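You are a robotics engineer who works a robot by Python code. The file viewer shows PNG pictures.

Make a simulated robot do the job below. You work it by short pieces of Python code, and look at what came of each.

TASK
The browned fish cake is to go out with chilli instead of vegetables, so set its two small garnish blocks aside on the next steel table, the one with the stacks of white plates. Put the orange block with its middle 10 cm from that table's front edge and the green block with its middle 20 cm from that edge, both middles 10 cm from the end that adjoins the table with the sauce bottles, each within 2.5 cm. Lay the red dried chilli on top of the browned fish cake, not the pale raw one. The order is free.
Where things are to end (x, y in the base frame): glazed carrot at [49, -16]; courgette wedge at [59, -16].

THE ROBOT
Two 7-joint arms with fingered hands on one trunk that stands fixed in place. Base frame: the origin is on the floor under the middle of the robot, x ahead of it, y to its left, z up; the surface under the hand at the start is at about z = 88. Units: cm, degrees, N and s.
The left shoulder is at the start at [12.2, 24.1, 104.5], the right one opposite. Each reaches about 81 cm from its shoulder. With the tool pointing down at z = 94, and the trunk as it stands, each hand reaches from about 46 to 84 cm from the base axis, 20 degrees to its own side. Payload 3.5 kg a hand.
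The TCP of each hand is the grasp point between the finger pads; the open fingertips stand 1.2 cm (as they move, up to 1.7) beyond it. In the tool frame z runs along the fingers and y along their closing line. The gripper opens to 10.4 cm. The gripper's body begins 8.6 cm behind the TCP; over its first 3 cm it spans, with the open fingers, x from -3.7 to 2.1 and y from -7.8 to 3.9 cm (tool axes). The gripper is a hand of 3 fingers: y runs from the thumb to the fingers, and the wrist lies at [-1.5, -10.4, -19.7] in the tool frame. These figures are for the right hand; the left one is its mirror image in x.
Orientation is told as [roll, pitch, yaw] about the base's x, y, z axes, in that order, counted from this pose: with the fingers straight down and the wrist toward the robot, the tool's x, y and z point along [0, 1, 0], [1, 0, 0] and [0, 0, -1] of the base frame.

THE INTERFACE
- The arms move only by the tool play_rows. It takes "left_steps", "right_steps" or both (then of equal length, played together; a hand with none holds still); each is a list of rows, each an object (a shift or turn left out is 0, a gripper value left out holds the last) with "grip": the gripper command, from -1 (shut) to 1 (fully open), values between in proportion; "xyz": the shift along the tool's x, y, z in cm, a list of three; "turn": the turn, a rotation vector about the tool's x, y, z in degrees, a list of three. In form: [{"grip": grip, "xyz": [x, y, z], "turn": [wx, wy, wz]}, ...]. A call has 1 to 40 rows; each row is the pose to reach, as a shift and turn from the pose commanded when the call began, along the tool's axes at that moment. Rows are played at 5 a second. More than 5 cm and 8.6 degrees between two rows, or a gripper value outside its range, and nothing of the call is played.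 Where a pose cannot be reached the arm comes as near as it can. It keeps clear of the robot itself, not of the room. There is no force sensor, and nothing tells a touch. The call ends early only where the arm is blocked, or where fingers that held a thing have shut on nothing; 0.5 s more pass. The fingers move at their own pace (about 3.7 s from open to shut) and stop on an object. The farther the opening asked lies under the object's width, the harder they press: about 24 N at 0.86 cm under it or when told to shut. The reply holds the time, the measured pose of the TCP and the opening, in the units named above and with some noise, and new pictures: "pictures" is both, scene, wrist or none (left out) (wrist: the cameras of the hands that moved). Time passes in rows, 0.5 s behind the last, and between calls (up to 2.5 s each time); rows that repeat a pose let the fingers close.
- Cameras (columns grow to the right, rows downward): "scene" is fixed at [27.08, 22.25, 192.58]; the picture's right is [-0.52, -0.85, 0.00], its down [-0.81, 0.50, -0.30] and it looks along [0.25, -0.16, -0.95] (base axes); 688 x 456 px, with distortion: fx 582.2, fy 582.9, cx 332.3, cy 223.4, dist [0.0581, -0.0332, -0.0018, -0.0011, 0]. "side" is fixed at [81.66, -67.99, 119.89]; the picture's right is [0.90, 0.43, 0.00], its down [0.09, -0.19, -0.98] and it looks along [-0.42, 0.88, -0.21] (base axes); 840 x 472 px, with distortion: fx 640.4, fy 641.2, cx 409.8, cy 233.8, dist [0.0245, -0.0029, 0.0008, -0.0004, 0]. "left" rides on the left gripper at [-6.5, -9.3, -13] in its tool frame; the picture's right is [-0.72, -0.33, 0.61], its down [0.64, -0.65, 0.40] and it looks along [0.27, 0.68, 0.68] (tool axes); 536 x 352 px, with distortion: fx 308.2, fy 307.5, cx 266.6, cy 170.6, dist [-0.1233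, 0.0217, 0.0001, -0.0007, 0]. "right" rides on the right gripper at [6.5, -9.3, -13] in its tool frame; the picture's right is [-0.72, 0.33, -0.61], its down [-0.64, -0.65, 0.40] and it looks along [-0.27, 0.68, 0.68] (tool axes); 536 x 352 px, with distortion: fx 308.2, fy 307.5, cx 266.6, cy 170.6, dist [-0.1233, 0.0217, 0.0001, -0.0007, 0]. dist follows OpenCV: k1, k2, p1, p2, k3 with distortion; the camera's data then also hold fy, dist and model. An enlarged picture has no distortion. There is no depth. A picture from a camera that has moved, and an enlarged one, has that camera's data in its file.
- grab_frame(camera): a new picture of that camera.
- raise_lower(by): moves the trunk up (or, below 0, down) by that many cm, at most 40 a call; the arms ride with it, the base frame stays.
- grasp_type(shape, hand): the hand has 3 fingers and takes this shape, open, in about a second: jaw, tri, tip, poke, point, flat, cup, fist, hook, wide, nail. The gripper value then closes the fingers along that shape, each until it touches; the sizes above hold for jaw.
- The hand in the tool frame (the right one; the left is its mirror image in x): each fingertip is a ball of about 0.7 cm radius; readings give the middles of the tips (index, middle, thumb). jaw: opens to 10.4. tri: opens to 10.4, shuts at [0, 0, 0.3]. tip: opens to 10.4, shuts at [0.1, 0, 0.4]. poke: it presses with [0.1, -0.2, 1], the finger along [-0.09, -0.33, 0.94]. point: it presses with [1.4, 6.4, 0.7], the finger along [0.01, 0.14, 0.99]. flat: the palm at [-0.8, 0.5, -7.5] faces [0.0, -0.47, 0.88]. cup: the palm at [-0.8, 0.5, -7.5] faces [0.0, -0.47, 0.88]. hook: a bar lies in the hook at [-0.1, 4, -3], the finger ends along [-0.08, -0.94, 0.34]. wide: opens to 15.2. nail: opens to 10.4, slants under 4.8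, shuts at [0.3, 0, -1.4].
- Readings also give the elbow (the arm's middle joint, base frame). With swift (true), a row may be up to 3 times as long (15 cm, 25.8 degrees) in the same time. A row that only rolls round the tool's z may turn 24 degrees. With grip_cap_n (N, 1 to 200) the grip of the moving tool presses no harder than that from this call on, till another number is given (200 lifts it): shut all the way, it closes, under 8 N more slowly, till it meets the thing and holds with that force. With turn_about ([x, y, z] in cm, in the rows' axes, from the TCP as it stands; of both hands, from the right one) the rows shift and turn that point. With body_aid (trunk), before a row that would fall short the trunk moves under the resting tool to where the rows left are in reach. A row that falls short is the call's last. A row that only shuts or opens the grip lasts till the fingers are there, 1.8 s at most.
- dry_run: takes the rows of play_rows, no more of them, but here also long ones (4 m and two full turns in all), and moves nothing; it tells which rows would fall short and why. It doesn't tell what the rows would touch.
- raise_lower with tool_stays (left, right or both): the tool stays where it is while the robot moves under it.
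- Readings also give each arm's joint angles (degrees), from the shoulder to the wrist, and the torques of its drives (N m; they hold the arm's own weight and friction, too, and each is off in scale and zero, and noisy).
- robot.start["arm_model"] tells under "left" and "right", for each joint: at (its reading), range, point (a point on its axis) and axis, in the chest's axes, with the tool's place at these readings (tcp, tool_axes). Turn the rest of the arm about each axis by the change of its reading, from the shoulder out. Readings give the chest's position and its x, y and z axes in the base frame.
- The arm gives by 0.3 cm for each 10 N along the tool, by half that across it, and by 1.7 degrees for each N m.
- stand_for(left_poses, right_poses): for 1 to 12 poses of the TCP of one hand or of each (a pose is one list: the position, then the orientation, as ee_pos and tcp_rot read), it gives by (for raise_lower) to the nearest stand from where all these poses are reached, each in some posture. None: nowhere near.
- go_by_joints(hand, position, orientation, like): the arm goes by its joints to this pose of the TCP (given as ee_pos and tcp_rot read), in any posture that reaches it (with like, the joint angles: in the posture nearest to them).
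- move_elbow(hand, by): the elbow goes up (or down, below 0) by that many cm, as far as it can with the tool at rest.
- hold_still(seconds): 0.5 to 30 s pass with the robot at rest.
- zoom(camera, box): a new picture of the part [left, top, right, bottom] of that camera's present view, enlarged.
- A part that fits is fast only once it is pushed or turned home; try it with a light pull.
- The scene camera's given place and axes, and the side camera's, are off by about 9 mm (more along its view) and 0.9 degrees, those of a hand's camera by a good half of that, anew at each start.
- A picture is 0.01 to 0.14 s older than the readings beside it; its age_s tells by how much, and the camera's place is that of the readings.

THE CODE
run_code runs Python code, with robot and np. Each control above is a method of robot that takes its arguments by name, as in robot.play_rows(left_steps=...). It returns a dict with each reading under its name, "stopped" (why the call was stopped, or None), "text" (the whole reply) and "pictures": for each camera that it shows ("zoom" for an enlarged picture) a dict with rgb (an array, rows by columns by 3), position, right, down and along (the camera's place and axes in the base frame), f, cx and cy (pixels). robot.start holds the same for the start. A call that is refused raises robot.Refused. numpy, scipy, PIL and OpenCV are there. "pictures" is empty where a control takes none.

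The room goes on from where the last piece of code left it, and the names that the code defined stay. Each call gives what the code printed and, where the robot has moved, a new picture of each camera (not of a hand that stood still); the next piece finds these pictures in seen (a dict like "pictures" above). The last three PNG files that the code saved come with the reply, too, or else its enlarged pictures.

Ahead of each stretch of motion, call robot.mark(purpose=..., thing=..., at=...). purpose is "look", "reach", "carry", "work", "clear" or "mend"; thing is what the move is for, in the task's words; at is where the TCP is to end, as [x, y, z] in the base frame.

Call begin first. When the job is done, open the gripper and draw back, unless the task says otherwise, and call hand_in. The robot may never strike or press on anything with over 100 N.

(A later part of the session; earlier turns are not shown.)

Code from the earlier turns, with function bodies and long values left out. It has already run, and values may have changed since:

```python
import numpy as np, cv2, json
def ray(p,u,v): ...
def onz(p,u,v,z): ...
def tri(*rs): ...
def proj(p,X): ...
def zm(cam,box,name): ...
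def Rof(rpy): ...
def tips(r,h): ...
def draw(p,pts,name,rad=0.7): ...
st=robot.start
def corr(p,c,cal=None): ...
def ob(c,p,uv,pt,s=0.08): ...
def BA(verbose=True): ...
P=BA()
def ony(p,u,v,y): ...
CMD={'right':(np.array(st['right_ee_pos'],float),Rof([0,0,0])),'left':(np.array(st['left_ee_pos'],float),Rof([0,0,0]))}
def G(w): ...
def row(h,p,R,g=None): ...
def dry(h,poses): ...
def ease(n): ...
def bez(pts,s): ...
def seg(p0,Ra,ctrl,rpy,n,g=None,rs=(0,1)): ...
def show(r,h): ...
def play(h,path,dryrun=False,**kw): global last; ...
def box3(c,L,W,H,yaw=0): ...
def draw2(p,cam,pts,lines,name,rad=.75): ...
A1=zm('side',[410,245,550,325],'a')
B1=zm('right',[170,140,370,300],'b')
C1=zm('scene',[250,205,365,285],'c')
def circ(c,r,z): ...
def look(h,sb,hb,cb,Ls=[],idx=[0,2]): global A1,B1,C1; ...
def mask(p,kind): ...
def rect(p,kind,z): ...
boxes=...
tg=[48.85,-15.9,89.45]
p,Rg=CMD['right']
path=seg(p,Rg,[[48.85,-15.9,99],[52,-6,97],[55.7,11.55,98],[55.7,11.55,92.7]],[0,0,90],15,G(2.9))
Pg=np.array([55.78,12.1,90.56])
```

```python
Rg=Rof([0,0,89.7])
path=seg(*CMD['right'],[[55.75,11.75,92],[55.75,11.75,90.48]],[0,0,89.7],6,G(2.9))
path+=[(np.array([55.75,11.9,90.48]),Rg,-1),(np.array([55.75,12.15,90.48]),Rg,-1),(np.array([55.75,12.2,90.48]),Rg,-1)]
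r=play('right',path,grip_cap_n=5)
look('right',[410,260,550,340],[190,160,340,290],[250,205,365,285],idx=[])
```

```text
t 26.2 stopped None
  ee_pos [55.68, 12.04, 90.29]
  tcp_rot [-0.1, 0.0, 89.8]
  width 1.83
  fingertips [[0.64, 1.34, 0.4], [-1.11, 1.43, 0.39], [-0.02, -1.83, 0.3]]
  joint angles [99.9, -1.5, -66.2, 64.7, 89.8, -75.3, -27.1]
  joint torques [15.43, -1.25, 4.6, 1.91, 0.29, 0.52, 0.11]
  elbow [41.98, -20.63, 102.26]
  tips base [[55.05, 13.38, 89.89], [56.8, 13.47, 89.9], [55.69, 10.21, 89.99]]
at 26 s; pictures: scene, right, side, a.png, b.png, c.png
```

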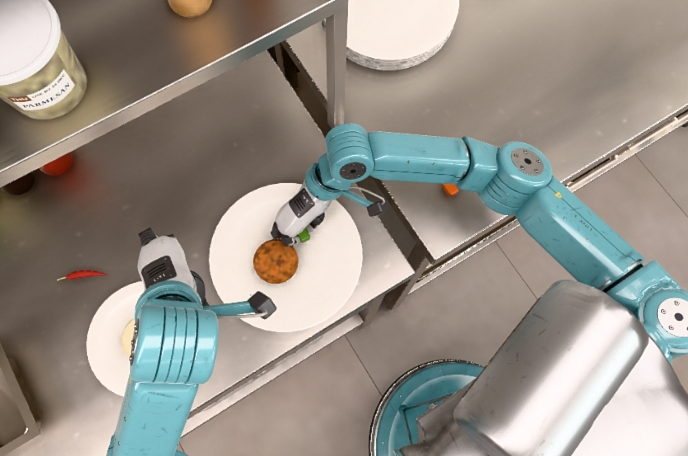

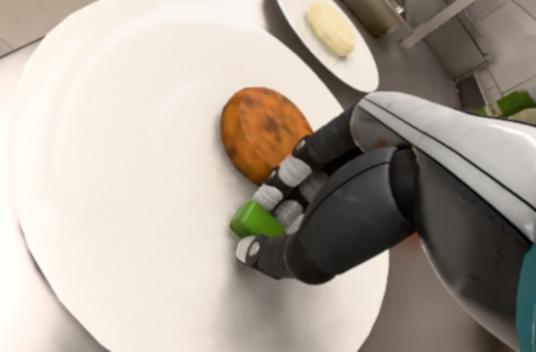

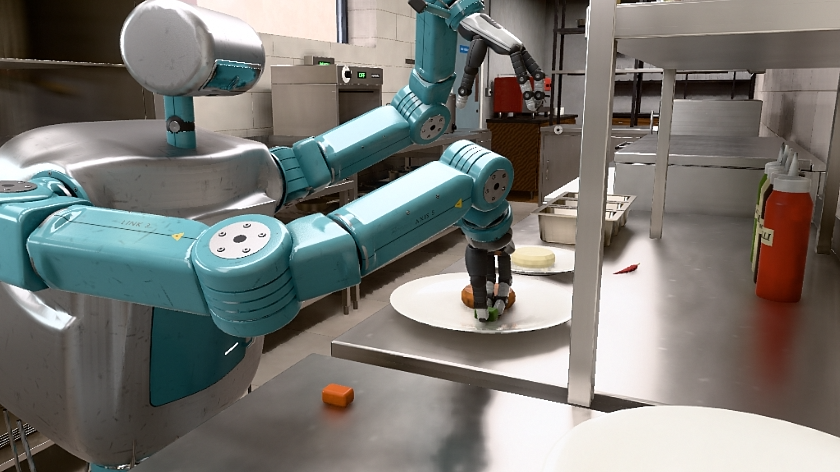

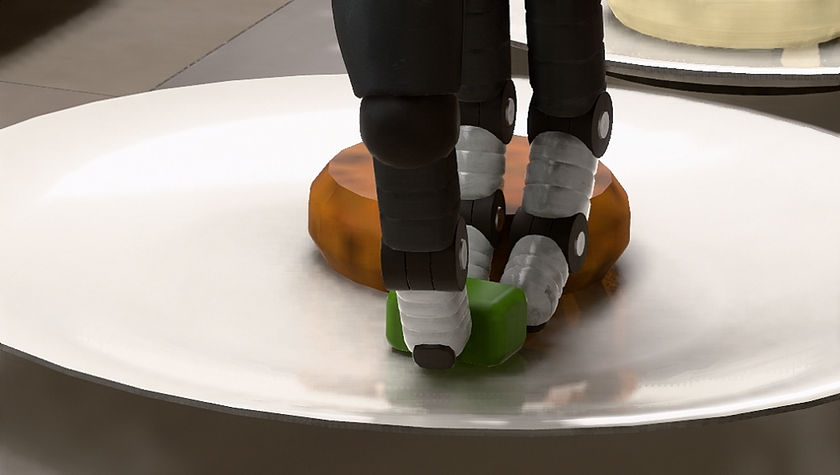

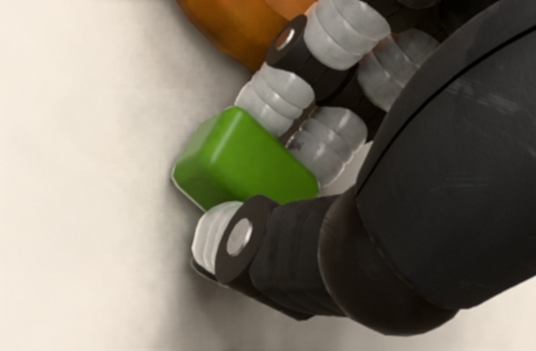

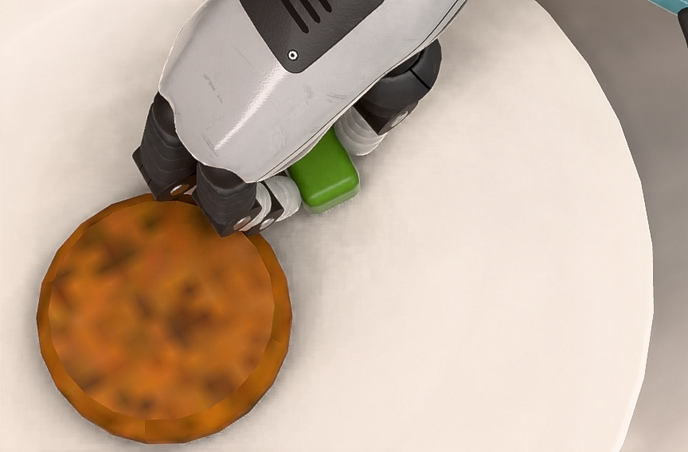

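```python
Bg=B1
tg=[59.2,-15.8,89.45]
robot.mark(purpose='carry',thing='green block (courgette wedge)',at=tg)
path=seg(*CMD['right'],[[55.75,12.1,92.5],[55.9,10.5,93.5]],[0,0,89.7],6,-1)
r=play('right',path)
look('right',[410,250,550,330],[190,160,340,290],[250,205,365,285],idx=[])
```

```text
t 27.7 stopped None
  ee_pos [55.86, 10.4, 93.39]
  tcp_rot [-0.1, -0.1, 89.8]
  width 1.79
  fingertips [[0.64, 1.34, 0.4], [-1.12, 1.32, 0.43], [-0.05, -1.69, 0.28]]
  joint angles [102.4, 0.4, -63.8, 66.0, 91.5, -78.6, -26.6]
  joint torques [15.81, -0.75, 4.76, 2.05, 0.34, 0.51, 0.08]
  elbow [42.47, -21.62, 103.26]
  tips base [[55.23, 11.74, 92.99], [56.99, 11.72, 92.96], [55.9, 8.71, 93.11]]
at 28 s; pictures: scene, right, side, a.png, b.png, c.png
```

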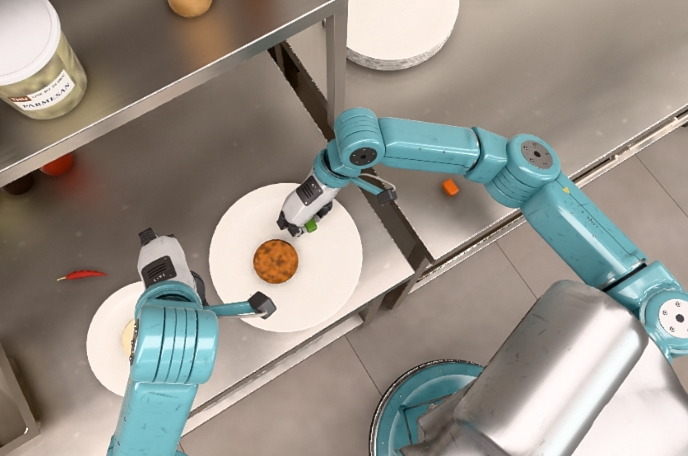

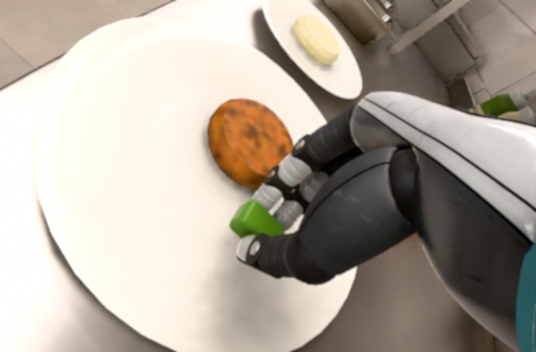

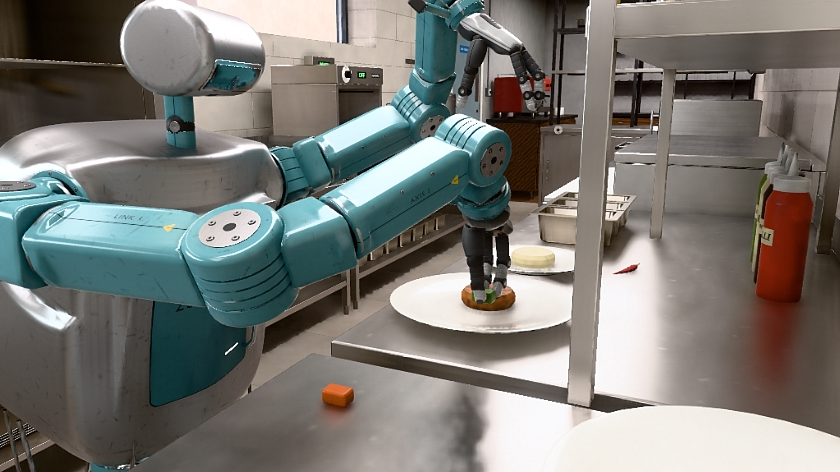

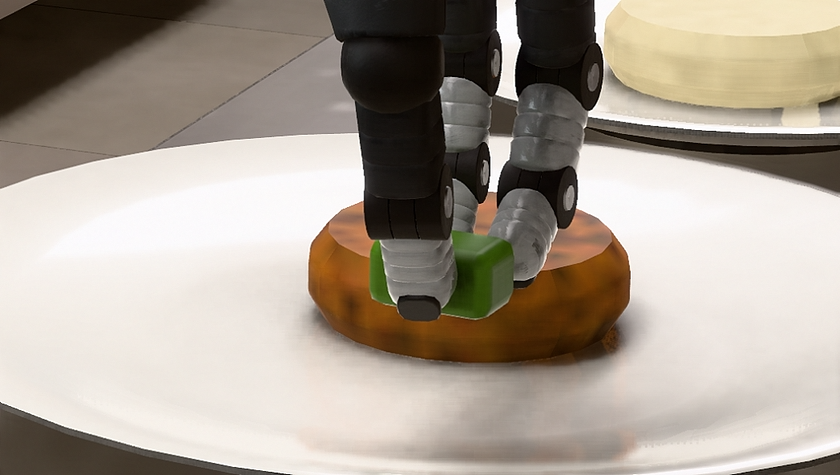

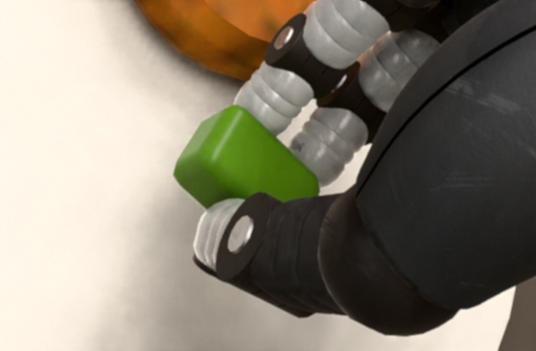

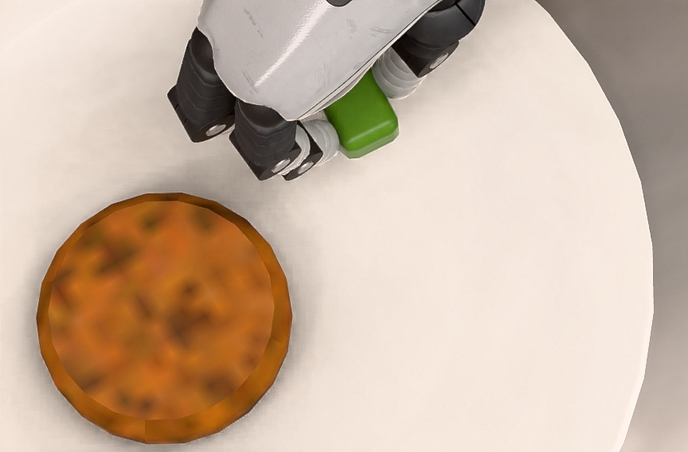

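```python
path=seg(*CMD['right'],[[56.5,3,95],[59.2,-15.8,95.5],tg],[0,0,89.7],15,-1)
r=play('right',path)
look('right',*boxes(tg),idx=[])
```

```text
t 31.0 stopped None
  ee_pos [59.12, -15.86, 89.38]
  tcp_rot [-0.1, 0.0, 89.8]
  width 1.79
  fingertips [[0.6, 1.36, 0.31], [-1.12, 1.32, 0.43], [-0.05, -1.69, 0.28]]
  joint angles [92.3, 35.2, -55.9, 78.3, 101.2, -88.2, -48.3]
  joint torques [14.53, 1.27, 4.78, 1.76, 0.4, 0.24, 0.03]
  elbow [37.73, -39.51, 99.46]
  tips base [[58.53, -14.5, 89.07], [60.25, -14.54, 88.95], [59.16, -17.55, 89.1]]
at 31 s; pictures: scene, right, side, a.png, b.png, c.png
```

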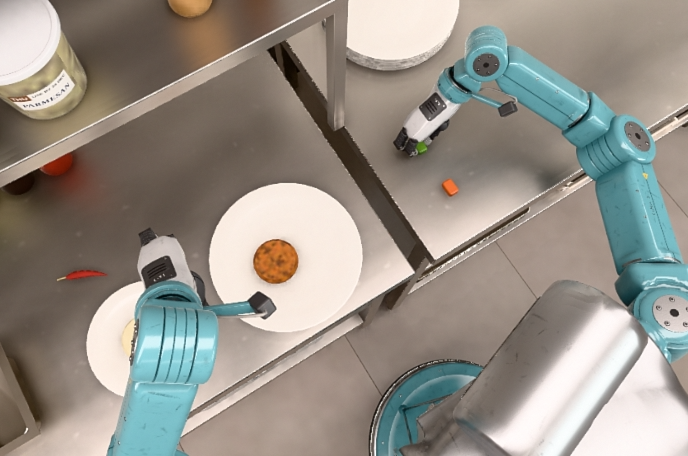

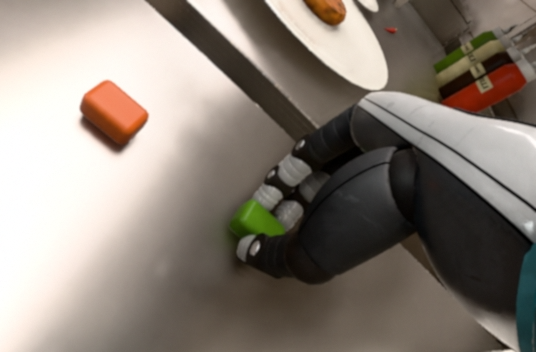

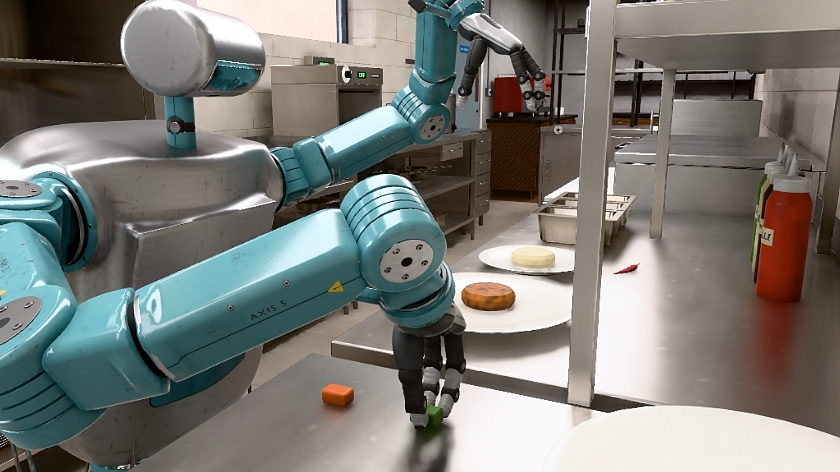

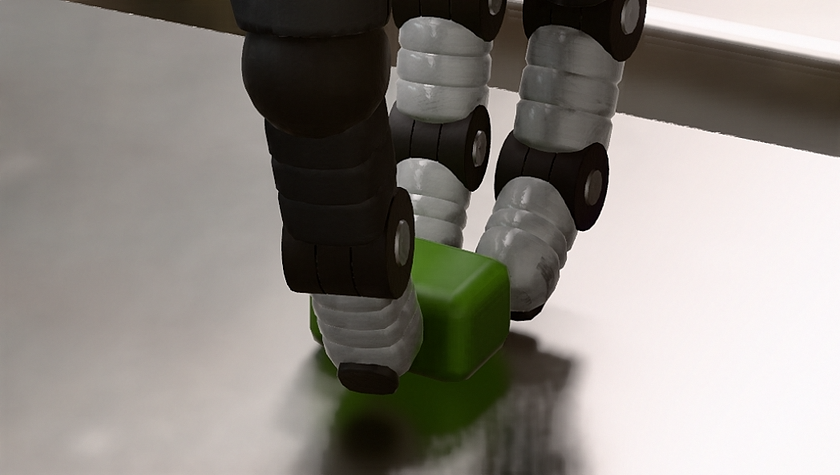

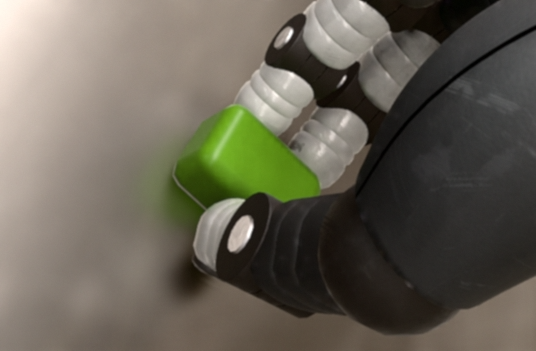

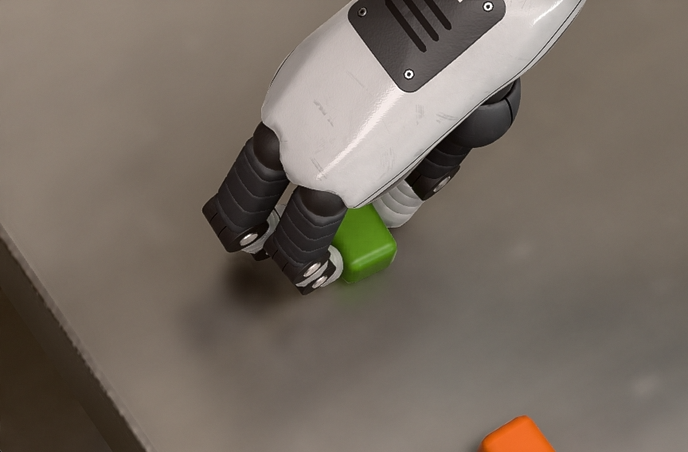

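```python
robot.mark(purpose='clear',thing='green block (courgette wedge)',at=[55,-21,103])
p,Rg=CMD['right']
path=[(p,Rg,G(3.6))]+seg(p,Rg,[[59.2,-15.8,98],[55,-21,103]],[0,0,65],9,G(5),rs=(.3,1))
r=play('right',path)
A2=zm('side',[305,360,465,450],'a');C2=zm('scene',[380,125,495,205],'c')
a,c=corr(A2,'side'),corr(C2,'scene')
for k in 'og':
    ms=[np.argwhere(mask(q,k)).mean(0)[::-1] for q in (a,c)]
    print(k,tri(ray(a,*ms[0]),ray(c,*ms[1])),onz(c,*ms[1],88.8).round(2))
Z3=zm('scene',[35,235,150,315],'b');c=corr(Z3,'scene')
m=mask(Z3,'r');W=np.array([onz(c,u,v,88.6)[:2] for v,u in np.argwhere(m)])
c0=W.mean(0);ax=np.linalg.svd(W-c0,full_matrices=False)[2][0];ax*=np.sign(ax[1]);nx=np.array([ax[1],-ax[0]])
print('chilli',c0,np.degrees(np.arctan2(ax[1],ax[0])))
s=(W-c0)@ax;w=(W-c0)@nx
num=den=0
for s0 in np.arange(-4.5,3.5,.5):
    k=(s>=s0)&(s<s0+.5)
    if k.any():
        d=w[k].max()-w[k].min();num+=d*d*(s0+.25);den+=d*d
        print(s0+.25,round(d,2),round(w[k].mean(),2),W[k].mean(0).round(2))
print('com s',num/den)
```

```text
t 34.4 stopped None
  ee_pos [54.8, -21.16, 102.91]
  tcp_rot [0.0, -0.1, 64.9]
  width 4.81
  fingertips [[0.68, 3.2, 0.46], [-1.1, 3.16, 0.44], [-0.03, -3.29, 0.32]]
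  joint angles [105.7, 47.9, -52.1, 92.8, 103.2, -91.7, -15.7]
  joint torques [12.63, -0.03, 4.9, 0.36, 0.28, 0.54, 0.05]
  elbow [34.14, -44.99, 105.76]
  tips base [[55.54, -17.97, 102.46], [57.14, -18.76, 102.48], [53.43, -24.15, 102.58]]
o (array([ 49.07, -16.08,  88.95]), [0.16, 0.16]) [ 49.24 -16.05  88.8 ]
g (array([ 59.22, -16.15,  88.42]), [0.1, 0.1]) [ 59.19 -15.97  88.8 ]
chilli [70.00822816 48.99184848] 63.124279352457194
-4.25 0.21 -0.43 [67.77 45.54]
-3.75 0.43 -0.33 [68.03 45.82]
-3.25 0.56 -0.21 [68.36 46.2 ]
-2.75 0.72 -0.13 [68.66 46.61]
-2.25 0.85 -0.0 [68.99 46.99]
-1.75 1.01 0.03 [69.24 47.42]
-1.25 1.14 0.08 [69.52 47.84]
-0.75 1.2 0.13 [69.79 48.27]
-0.25 1.28 0.09 [69.98 48.73]
0.25 1.38 0.14 [70.25 49.16]
0.75 1.49 0.06 [70.4  49.63]
1.25 1.4 0.03 [70.6  50.09]
1.75 1.42 -0.02 [70.78 50.56]
2.25 1.27 -0.13 [70.91 51.05]
2.75 0.97 -0.2 [71.07 51.52]
3.25 0.58 -0.28 [71.14 51.84]
com s 0.31133297954070643
at 34 s; pictures: scene, right, side, a.png, c.png, b.png
```

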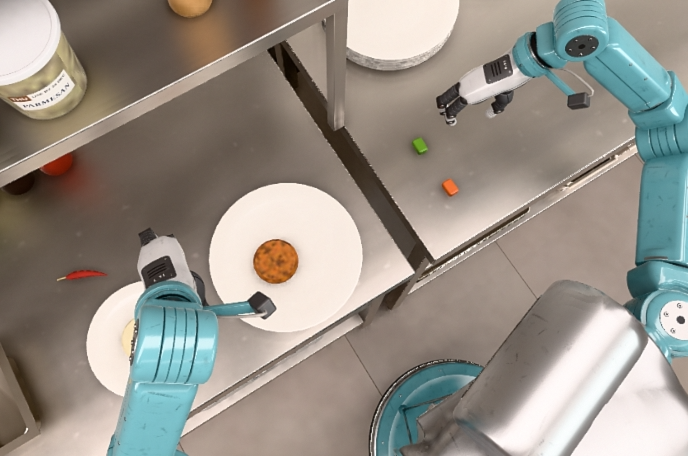

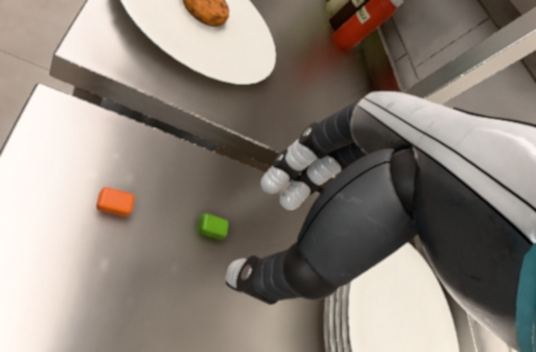

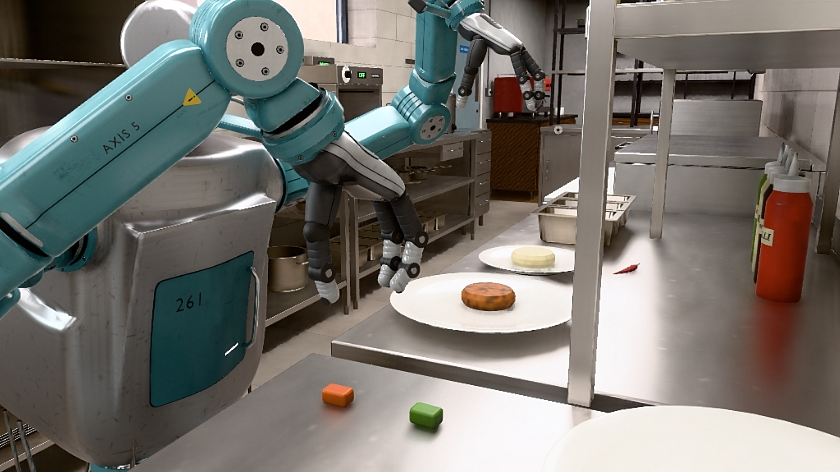

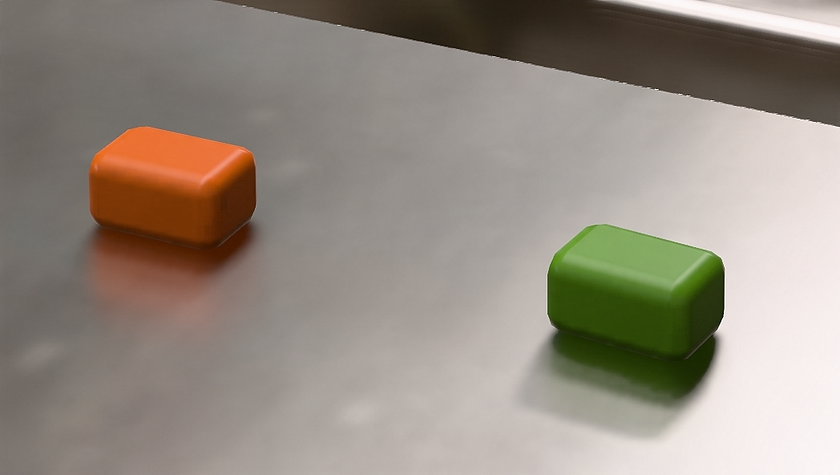

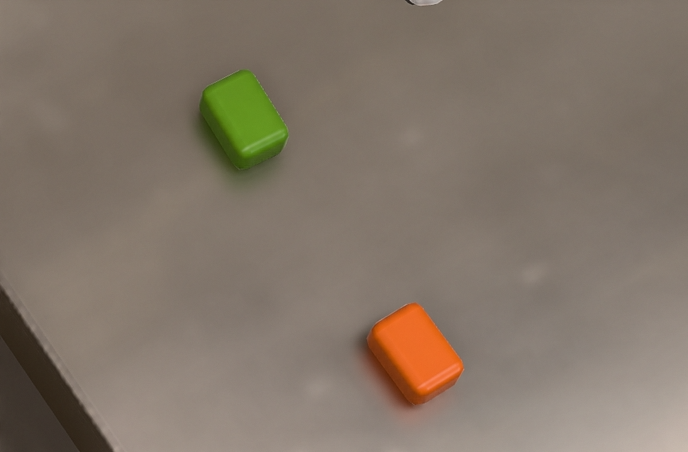

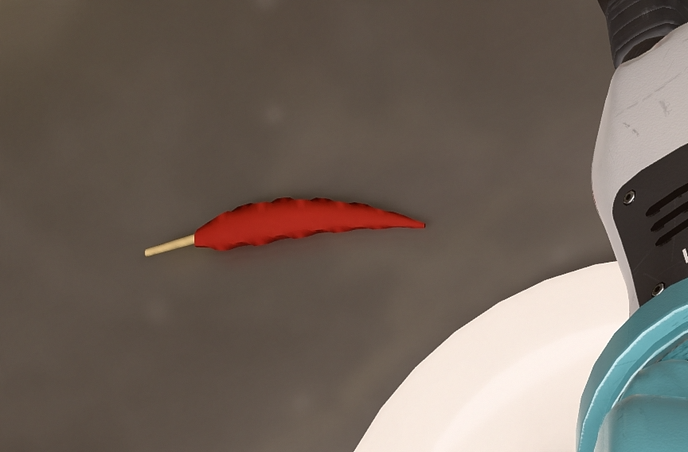

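```python
CMD['left']=(np.array(st['left_ee_pos'],float),Rof([0,0,0]))
ch=np.array([70.35,49.45])
for z in (93,91.5,90,87.5):
    path=seg(*CMD['left'],[[60,41,103],[68,47.5,z+5],[*ch,z]],[0,0,-24],18,G(2.5))
    print(z);play('left',path,dryrun=True)
print(robot.stand_for(left_poses=[[*ch,87.5,0,0,-24],[*ch,93,0,0,-24],[53.7,18.6,91,0,0,-24],[53.7,18.6,98,0,0,-24]])['text'])
Z4=zm('side',[590,245,670,290],'a')
```

```text
93
left hand would fall short: row 17, 18 (row 17: the arm is stretched; short by 0.6 cm and 0.0 degrees; the last pose is in reach with the trunk moved by -5.0 cm; with body_aid the robot looks for a place from which the rows are in reach)
left fingertips at the last pose, as now bent (base frame): [[75.4, 46.5, 92.7], [76.2, 48.0, 92.6], [65.0, 51.8, 92.8]]
91.5
left hand would fall short: row 18 (row 18: the arm is stretched; short by 0.3 cm and 0.0 degrees; the last pose is in reach with the trunk moved by -5.0 cm; with body_aid the robot looks for a place from which the rows are in reach)
left fingertips at the last pose, as now bent (base frame): [[75.4, 46.5, 91.2], [76.2, 48.0, 91.1], [65.0, 51.8, 91.3]]
90
every row is in reach
left fingertips at the last pose, as now bent (base frame): [[75.4, 46.5, 89.7], [76.2, 48.0, 89.6], [65.0, 51.8, 89.8]]
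87.5
every row is in reach
left fingertips at the last pose, as now bent (base frame): [[75.4, 46.5, 87.2], [76.2, 48.0, 87.1], [65.0, 51.8, 87.3]]
by: None
at 34 s; pictures: scene, side, a.png
```

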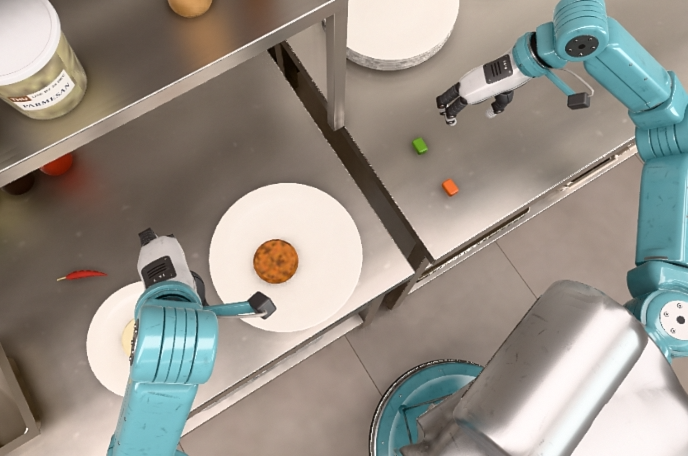

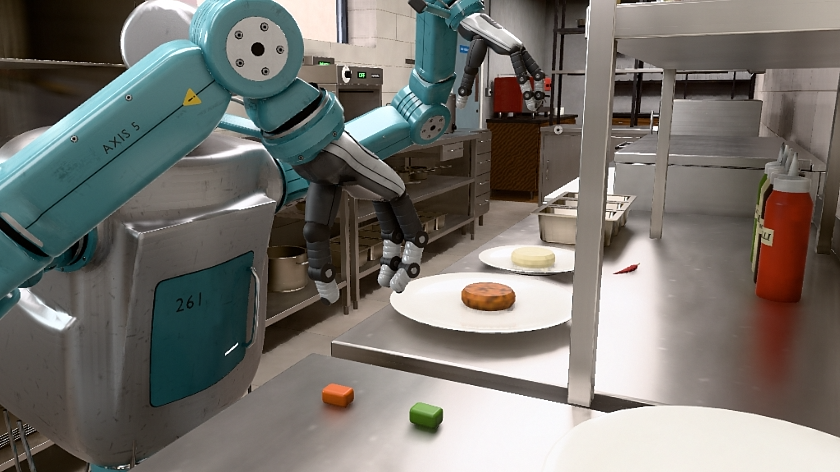

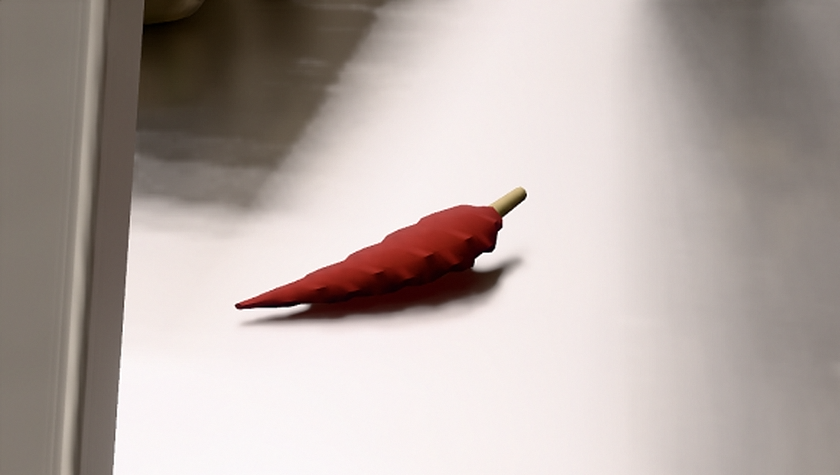

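```python
OC=[3,0,-23]
path=seg(*CMD['left'],[[59,40,103],[69.5,49,98],[70.4,49.7,91]],OC,19,G(2.6))
t=robot.dry_run(left_steps=[row('left',*a) for a in path])['text'];print(t)
if 'every row is in reach' in t:
    robot.mark(purpose='reach',thing='red dried chilli',at=[70.4,49.7,87.6])
    r=robot.grasp_type(shape='nail',hand='left');show(r,'left')
    r=play('left',path)
    look('left',[570,215,710,295],[200,150,350,290],[35,235,150,315],idx=[0,2],Ls=[(P['ctip'],P['cbase']),(P['stem'],P['cbase'])])
```

```text
every row is in reach
left fingertips at the last pose, as now bent (base frame): [[75.5, 46.8, 90.7], [76.3, 48.4, 90.7], [65.0, 51.9, 90.8]]
t 35.3 stopped None
  ee_pos [50.16, 30.54, 117.68]
  tcp_rot [0.0, -0.1, 0.0]
  width 9.84
  fingertips [[0.01, 5.75, 0.11], [0.9, -0.28, -4.59], [0.0, -5.93, 0.16]]
  joint angles [134.3, 51.3, -57.6, 94.1, 85.5, -115.4, 40.1]
  joint torques [8.82, -3.18, 3.39, -1.53, -0.29, 0.44, 0.01]
  elbow [30.0, 46.28, 115.26]
  tips base [[55.91, 30.55, 117.58], [49.87, 31.44, 122.27], [44.23, 30.54, 117.51]]
t 39.7 stopped None
  ee_pos [70.48, 49.69, 90.85]
  tcp_rot [3.1, -0.2, -23.1]
  width 2.62
  fingertips [[-0.22, 2.03, -1.46], [0.85, -0.33, -4.72], [-0.16, -2.18, -1.46]]
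  joint angles [107.4, 43.7, -64.6, 27.7, 89.6, -72.5, -43.5]
  joint torques [12.96, 0.39, 2.5, 1.78, 0.34, 0.44, 0.09]
  elbow [35.98, 42.94, 105.88]
  tips base [[72.23, 48.62, 92.3], [70.39, 50.37, 95.61], [68.38, 50.33, 92.29]]
a [441.4 212.1]
a [314.1 187. ]
b [190.3  93.7]
b [249.  247.3]
c [225.  129.9]
c [225.5 263.3]
at 40 s; pictures: scene, left, side, a.png, b.png, c.png
```

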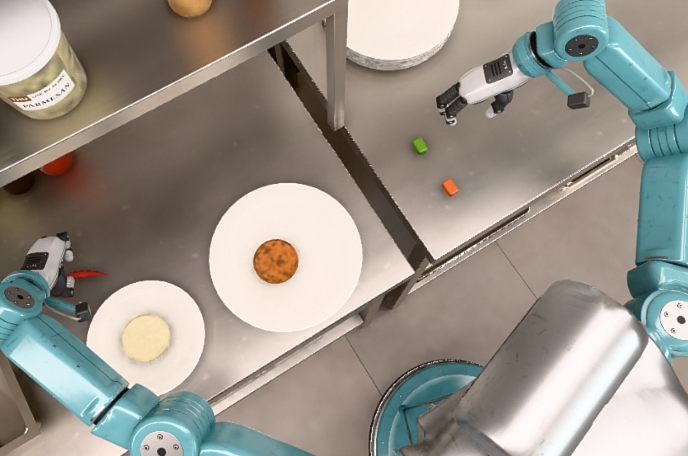

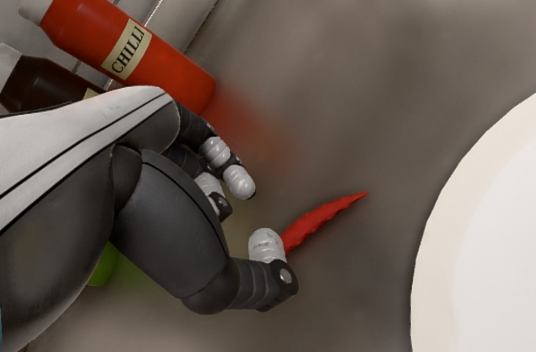

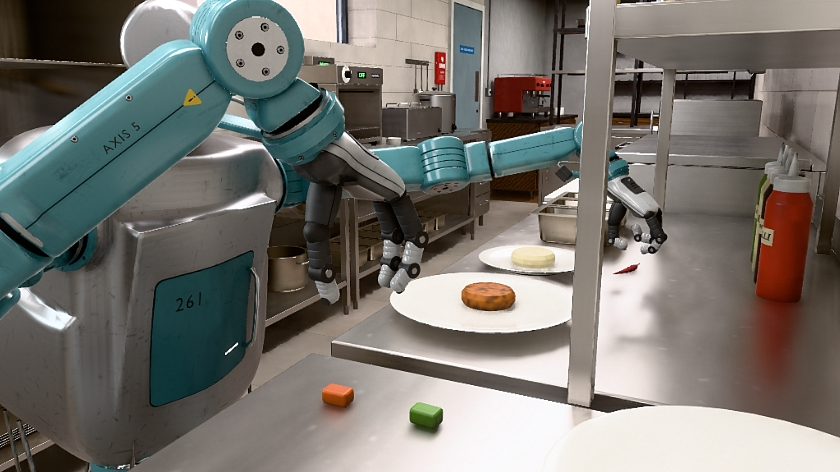

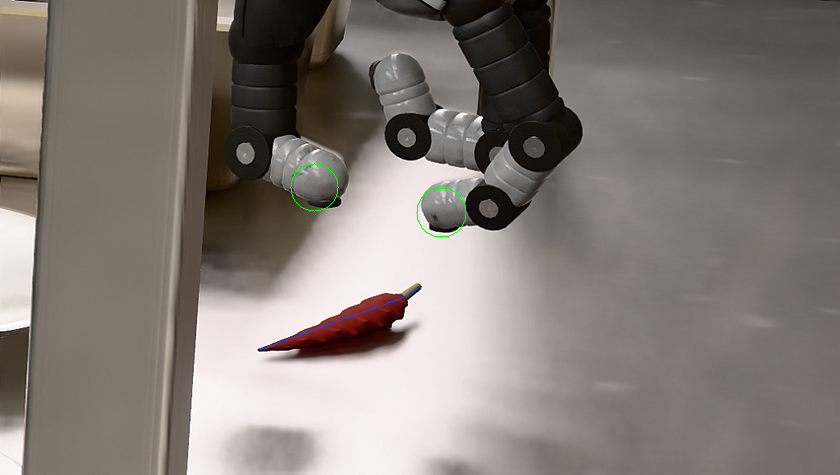

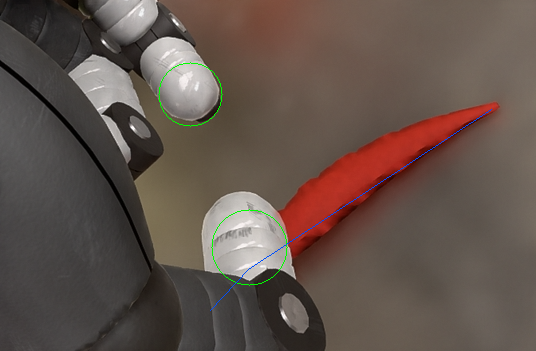

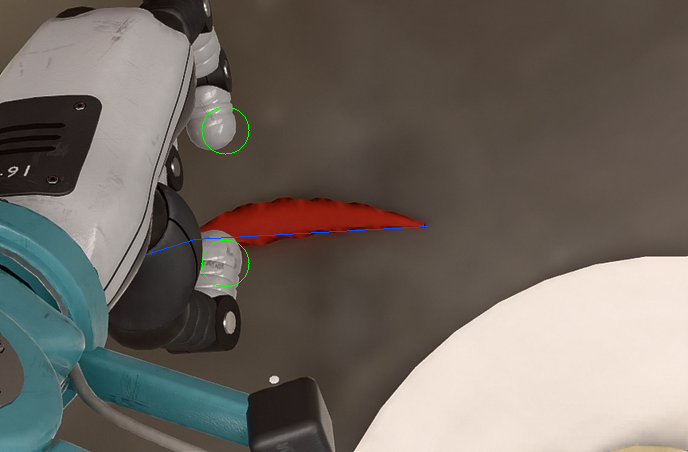

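```python
T=tips(last,'left')
ob('left',B1,(498,105),'ctip',.05)
ob('left',B1,(190,93),'it',.08);ob('side',A1,(444,207),'it',.08);ob('scene',C1,(213,129),'it',.08)
ob('left',B1,(243,228),'tt',.1);ob('side',A1,(321,177),'tt',.1);ob('scene',C1,(217,254),'tt',.1)
ob('left',B1,(190,93),T[0],.15)
P=BA();print(T)
c=corr(Z3,'scene');b=corr(B1,'left');a=corr(A1,'side')
m=mask(Z3,'r');W=np.array([onz(c,u,v,88.65)[:2] for v,u in np.argwhere(m)])
c0=W.mean(0);s=(W-c0)@ax
CL=[]
for s0 in np.arange(-3,3,.5):
    k=(s>=s0)&(s<s0+.5);X=np.array([*W[k].mean(0),P['ctip'][2]+(P['cbase'][2]-P['ctip'][2])*(s0+4.4)/7.3]);CL.append(X);print(s0+.25,X.round(2))
Ls=list(zip(CL[:-1],CL[1:]))
draw2(B1,'left',[CL[7]],Ls,'b',.7);draw2(Z4,'side',[CL[7],CL[9]],Ls,'a',.7)
```

```text
scene [-0.2   0.2   1.58 -0.12 -0.3   0.04]
side [ 0.1   0.54 -0.15 -0.41 -0.03 -0.03]
left [ 0.03  0.18  0.02 -0.22  0.43 -0.17]
right [-0.09  0.21  0.09 -0.13 -0.08 -0.01]
cL [39.33 -1.84 87.99] [0.16 0.19 0.24]
cR [39.32 -6.2  87.96] [0.17 0.2  0.25]
cake [53.65 18.38 91.16] [0.1  0.11 0.16]
cbase [70.97 51.62 88.7 ] [0.15 0.13 0.18]
ctip [67.67 45.31 88.28] [0.12 0.08 0.16]
green [55.7  12.03 90.59] [0.11 0.12 0.16]
it [72.23 48.64 92.36] [0.14 0.09 0.15]
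orange [51.72 12.02 90.57] [0.1  0.12 0.16]
stem [71.32 53.08 88.75] [0.15 0.13 0.18]
tt [68.51 50.08 92.59] [0.14 0.11 0.17]
res [ 0.5  0.1  0.6  0.2 -0.2 -0.2 -0.   0.1  0.4  0.5  0.2  0.5 -0.2  0.2
 -0.2  0.2  0.2  0.   0.4  0.3  0.2  0.1 -0.3 -0.3 -0.8 -0.3 -0.2  0.1
  0.5 -0.  -1.  -0.5 -0.3  0.1  0.6  0.1  0.9  0.2 -0.9  0.2 -1.4 -0.4
 -0.3 -0.1 -0.3 -0.   0.7  0.3  0.7  0.  -0.1  0.2  0.7 -0.4  0.7  0.5
  0.   0.   0.1 -0.  -0.4 -0.4 -0.5  0.2  0.1 -0.1 -0.5  0.1  0.4 -0.1
  0.6  0.4 -0.2  0.2  0.1 -0.1  0.3  0.   0.1  0.1]
[[72.22541873 48.6208516  92.30304341]
 [70.39403419 50.37190595 95.60787917]
 [68.37648918 50.32769377 92.29159248]]
-2.75 [68.51 46.35 88.36]
-2.25 [68.83 46.74 88.39]
-1.75 [69.1  47.17 88.42]
-1.25 [69.37 47.59 88.45]
-0.75 [69.64 48.01 88.48]
-0.25 [69.83 48.48 88.51]
0.25 [70.1  48.9  88.53]
0.75 [70.25 49.38 88.56]
1.25 [70.45 49.84 88.59]
1.75 [70.63 50.31 88.62]
2.25 [70.75 50.8  88.65]
2.75 [70.91 51.27 88.68]
b [322.5 202. ]
a [433.  247.3]
a [462.7 233.5]
at 40 s; pictures: b.png, a.png
```

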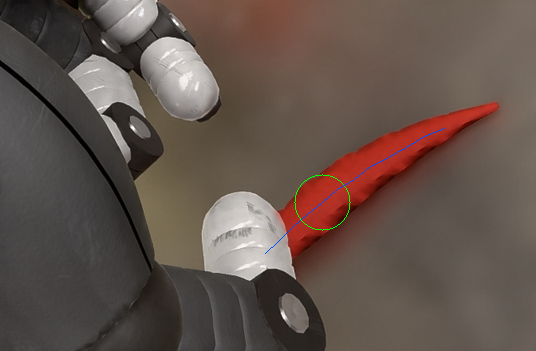

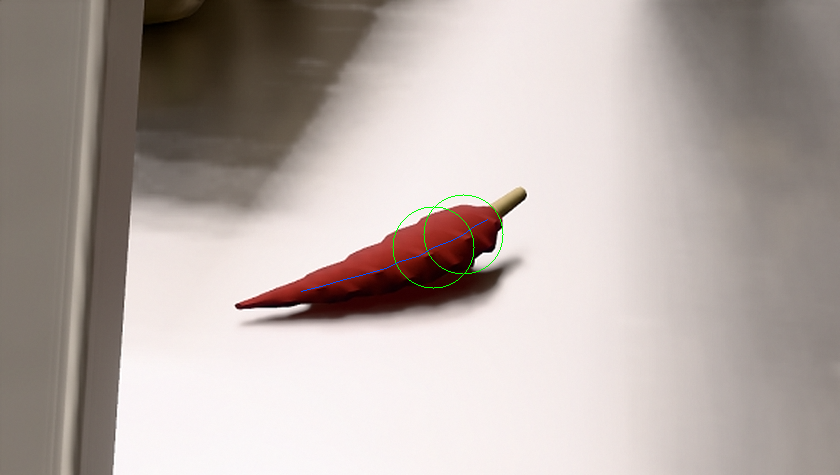

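```python
pg=np.array([70.38,49.88,87.35])
path=seg(*CMD['left'],[[70.38,49.88,89.5],pg],OC,7,G(2.6))+[(pg,Rof(OC),-1)]
r=play('left',path,grip_cap_n=5)
look('left',[570,225,710,305],[190,150,340,290],[35,235,150,315],idx=[])
```

```text
t 42.9 stopped None
  ee_pos [70.46, 49.87, 87.44]
  tcp_rot [3.1, -0.3, -23.1]
  width 0.87
  fingertips [[-0.4, 1.05, -1.41], [0.86, -0.23, -5.09], [-0.35, -1.41, -1.54]]
  joint angles [102.3, 45.0, -63.1, 30.0, 90.3, -69.1, -43.9]
  joint torques [12.44, 0.58, 2.21, 0.81, 0.1, -0.02, 0.0]
  elbow [35.42, 43.53, 103.97]
  tips base [[71.23, 49.02, 88.83], [70.45, 50.51, 92.57], [68.99, 50.03, 88.95]]
at 43 s; pictures: scene, left, side, a.png, b.png, c.png
```

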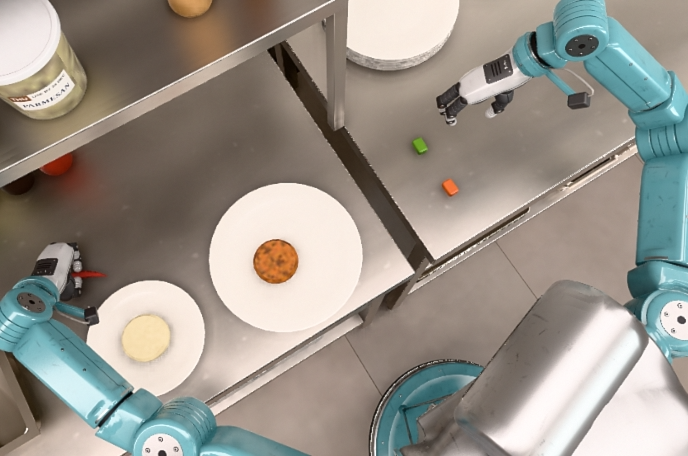

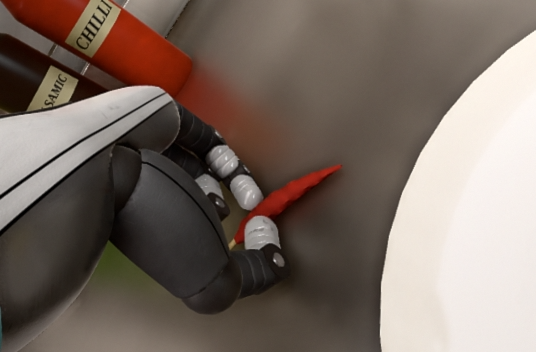

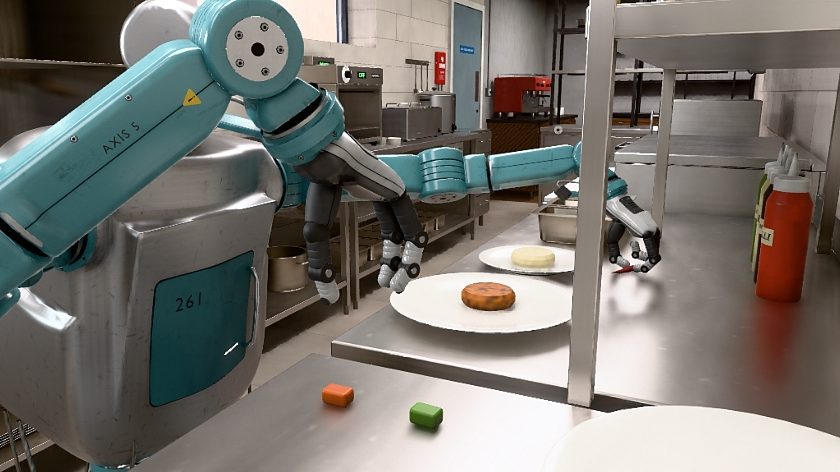

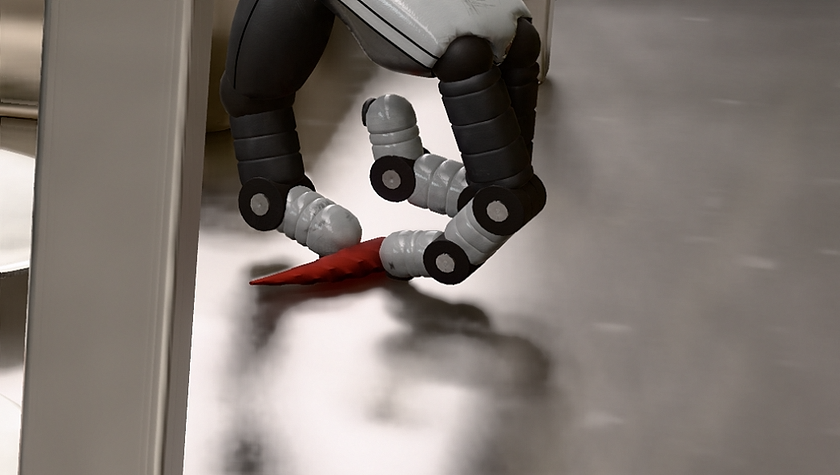

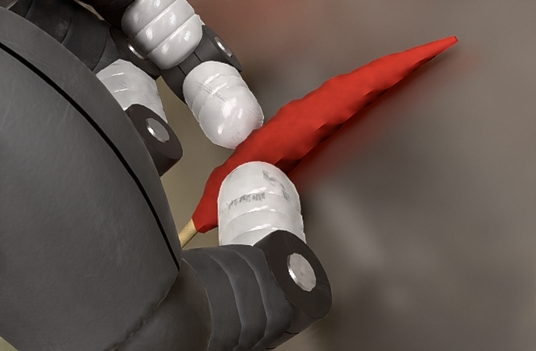

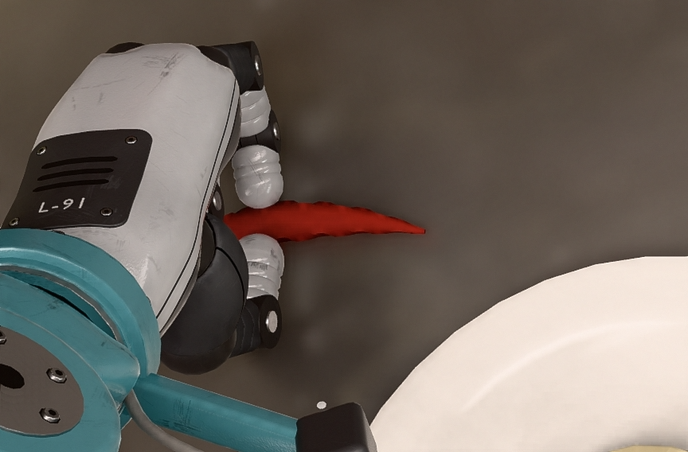

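```python
robot.mark(purpose='carry',thing='red dried chilli',at=[54.2,19.4,90.7])
path=[(pg+np.array([0,0,dz]),Rof(OC),-1) for dz in (.5,1.3,2.1,2.8,3.2)]
r=play('left',path)
look('left',[570,215,710,295],[190,150,340,290],[35,235,150,315],idx=[])
```

```text
t 44.4 stopped None
  ee_pos [70.44, 49.79, 90.57]
  tcp_rot [3.1, -0.2, -23.1]
  width 0.73
  fingertips [[-0.39, 0.94, -1.23], [0.93, -0.26, -5.73], [-0.3, -1.34, -1.56]]
  joint angles [106.4, 43.9, -63.0, 28.0, 88.5, -72.5, -43.6]
  joint torques [13.93, -0.27, 2.69, 1.64, 0.39, 0.31, 0.04]
  elbow [35.86, 43.17, 105.56]
  tips base [[71.12, 49.0, 91.78], [70.43, 50.47, 96.34], [69.05, 49.96, 92.11]]
at 44 s; pictures: scene, left, side, a.png, b.png, c.png
```

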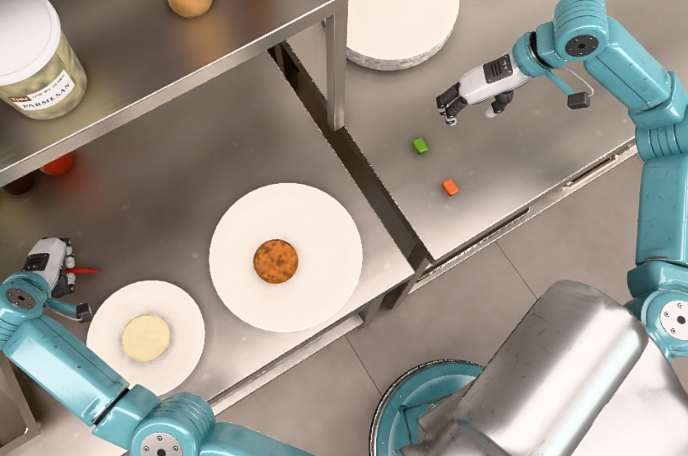

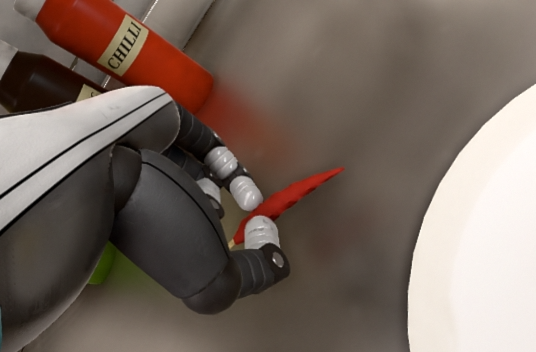

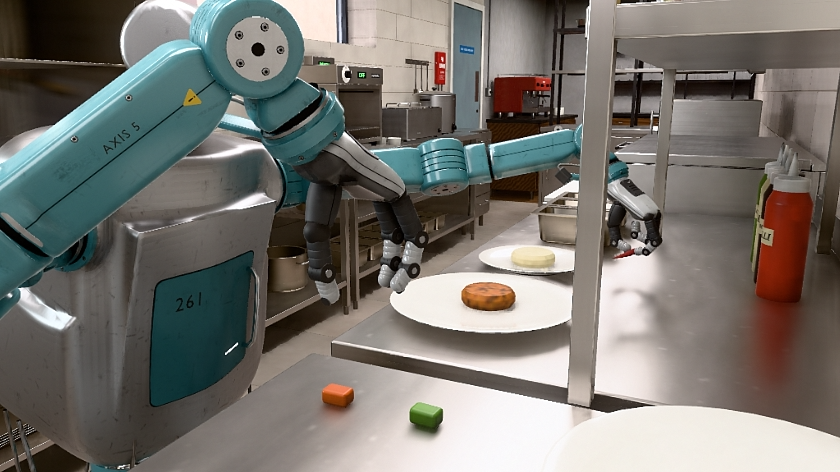

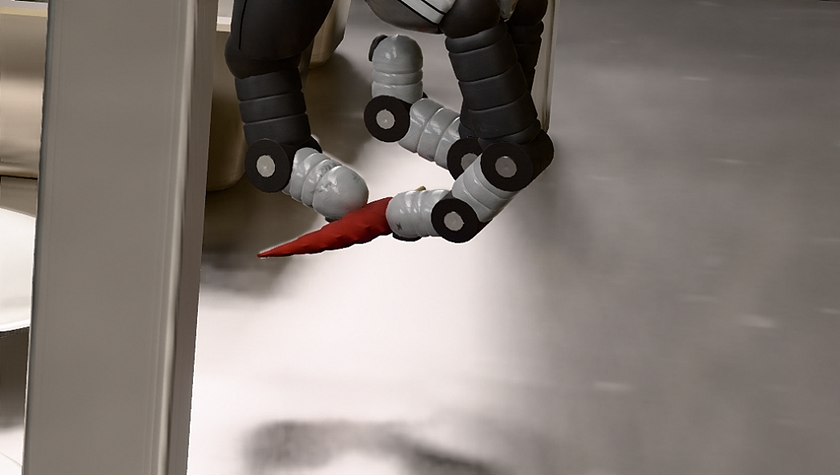

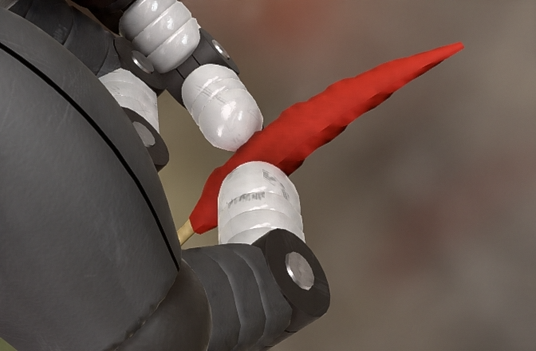

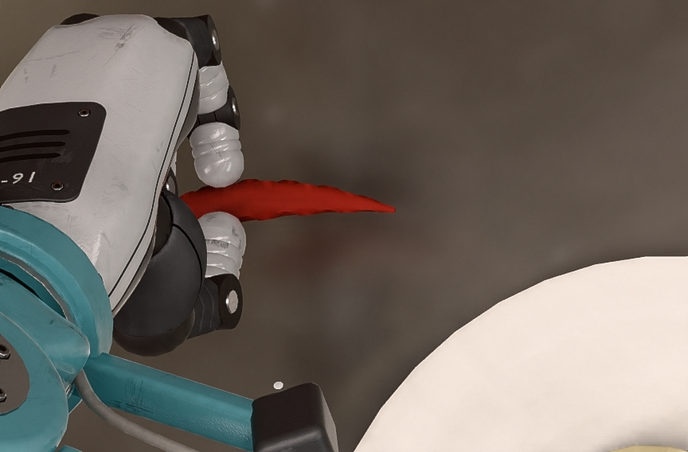

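```python
tg=[54.22,19.58,90.7]
path=seg(*CMD['left'],[[69,47,94],[60,30,95],[54.22,19.58,96],tg],OC,19,-1)
t=robot.dry_run(left_steps=[row('left',*a) for a in path])['text'];print(t)
if 'every row is in reach' in t:
    r=play('left',path)
    look('left',[420,245,560,325],[170,120,370,300],[220,220,335,300],idx=[])
```

```text
every row is in reach
left fingertips at the last pose, as now bent (base frame): [[55.0, 18.8, 92.0], [54.2, 20.2, 96.5], [52.9, 19.7, 92.2]]
t 48.5 stopped None
  ee_pos [54.11, 19.5, 90.74]
  tcp_rot [3.1, -0.2, -23.1]
  width 0.76
  fingertips [[-0.39, 0.94, -1.23], [0.93, -0.26, -5.73], [-0.3, -1.34, -1.56]]
  joint angles [103.4, 56.5, -73.5, 122.2, 68.9, -76.8, 42.3]
  joint torques [9.58, 0.89, 5.32, -0.47, -0.36, 0.46, 0.03]
  elbow [31.11, 48.02, 104.19]
  tips base [[54.79, 18.71, 91.95], [54.1, 20.18, 96.51], [52.72, 19.67, 92.28]]
at 49 s; pictures: scene, left, side, a.png, b.png, c.png
```

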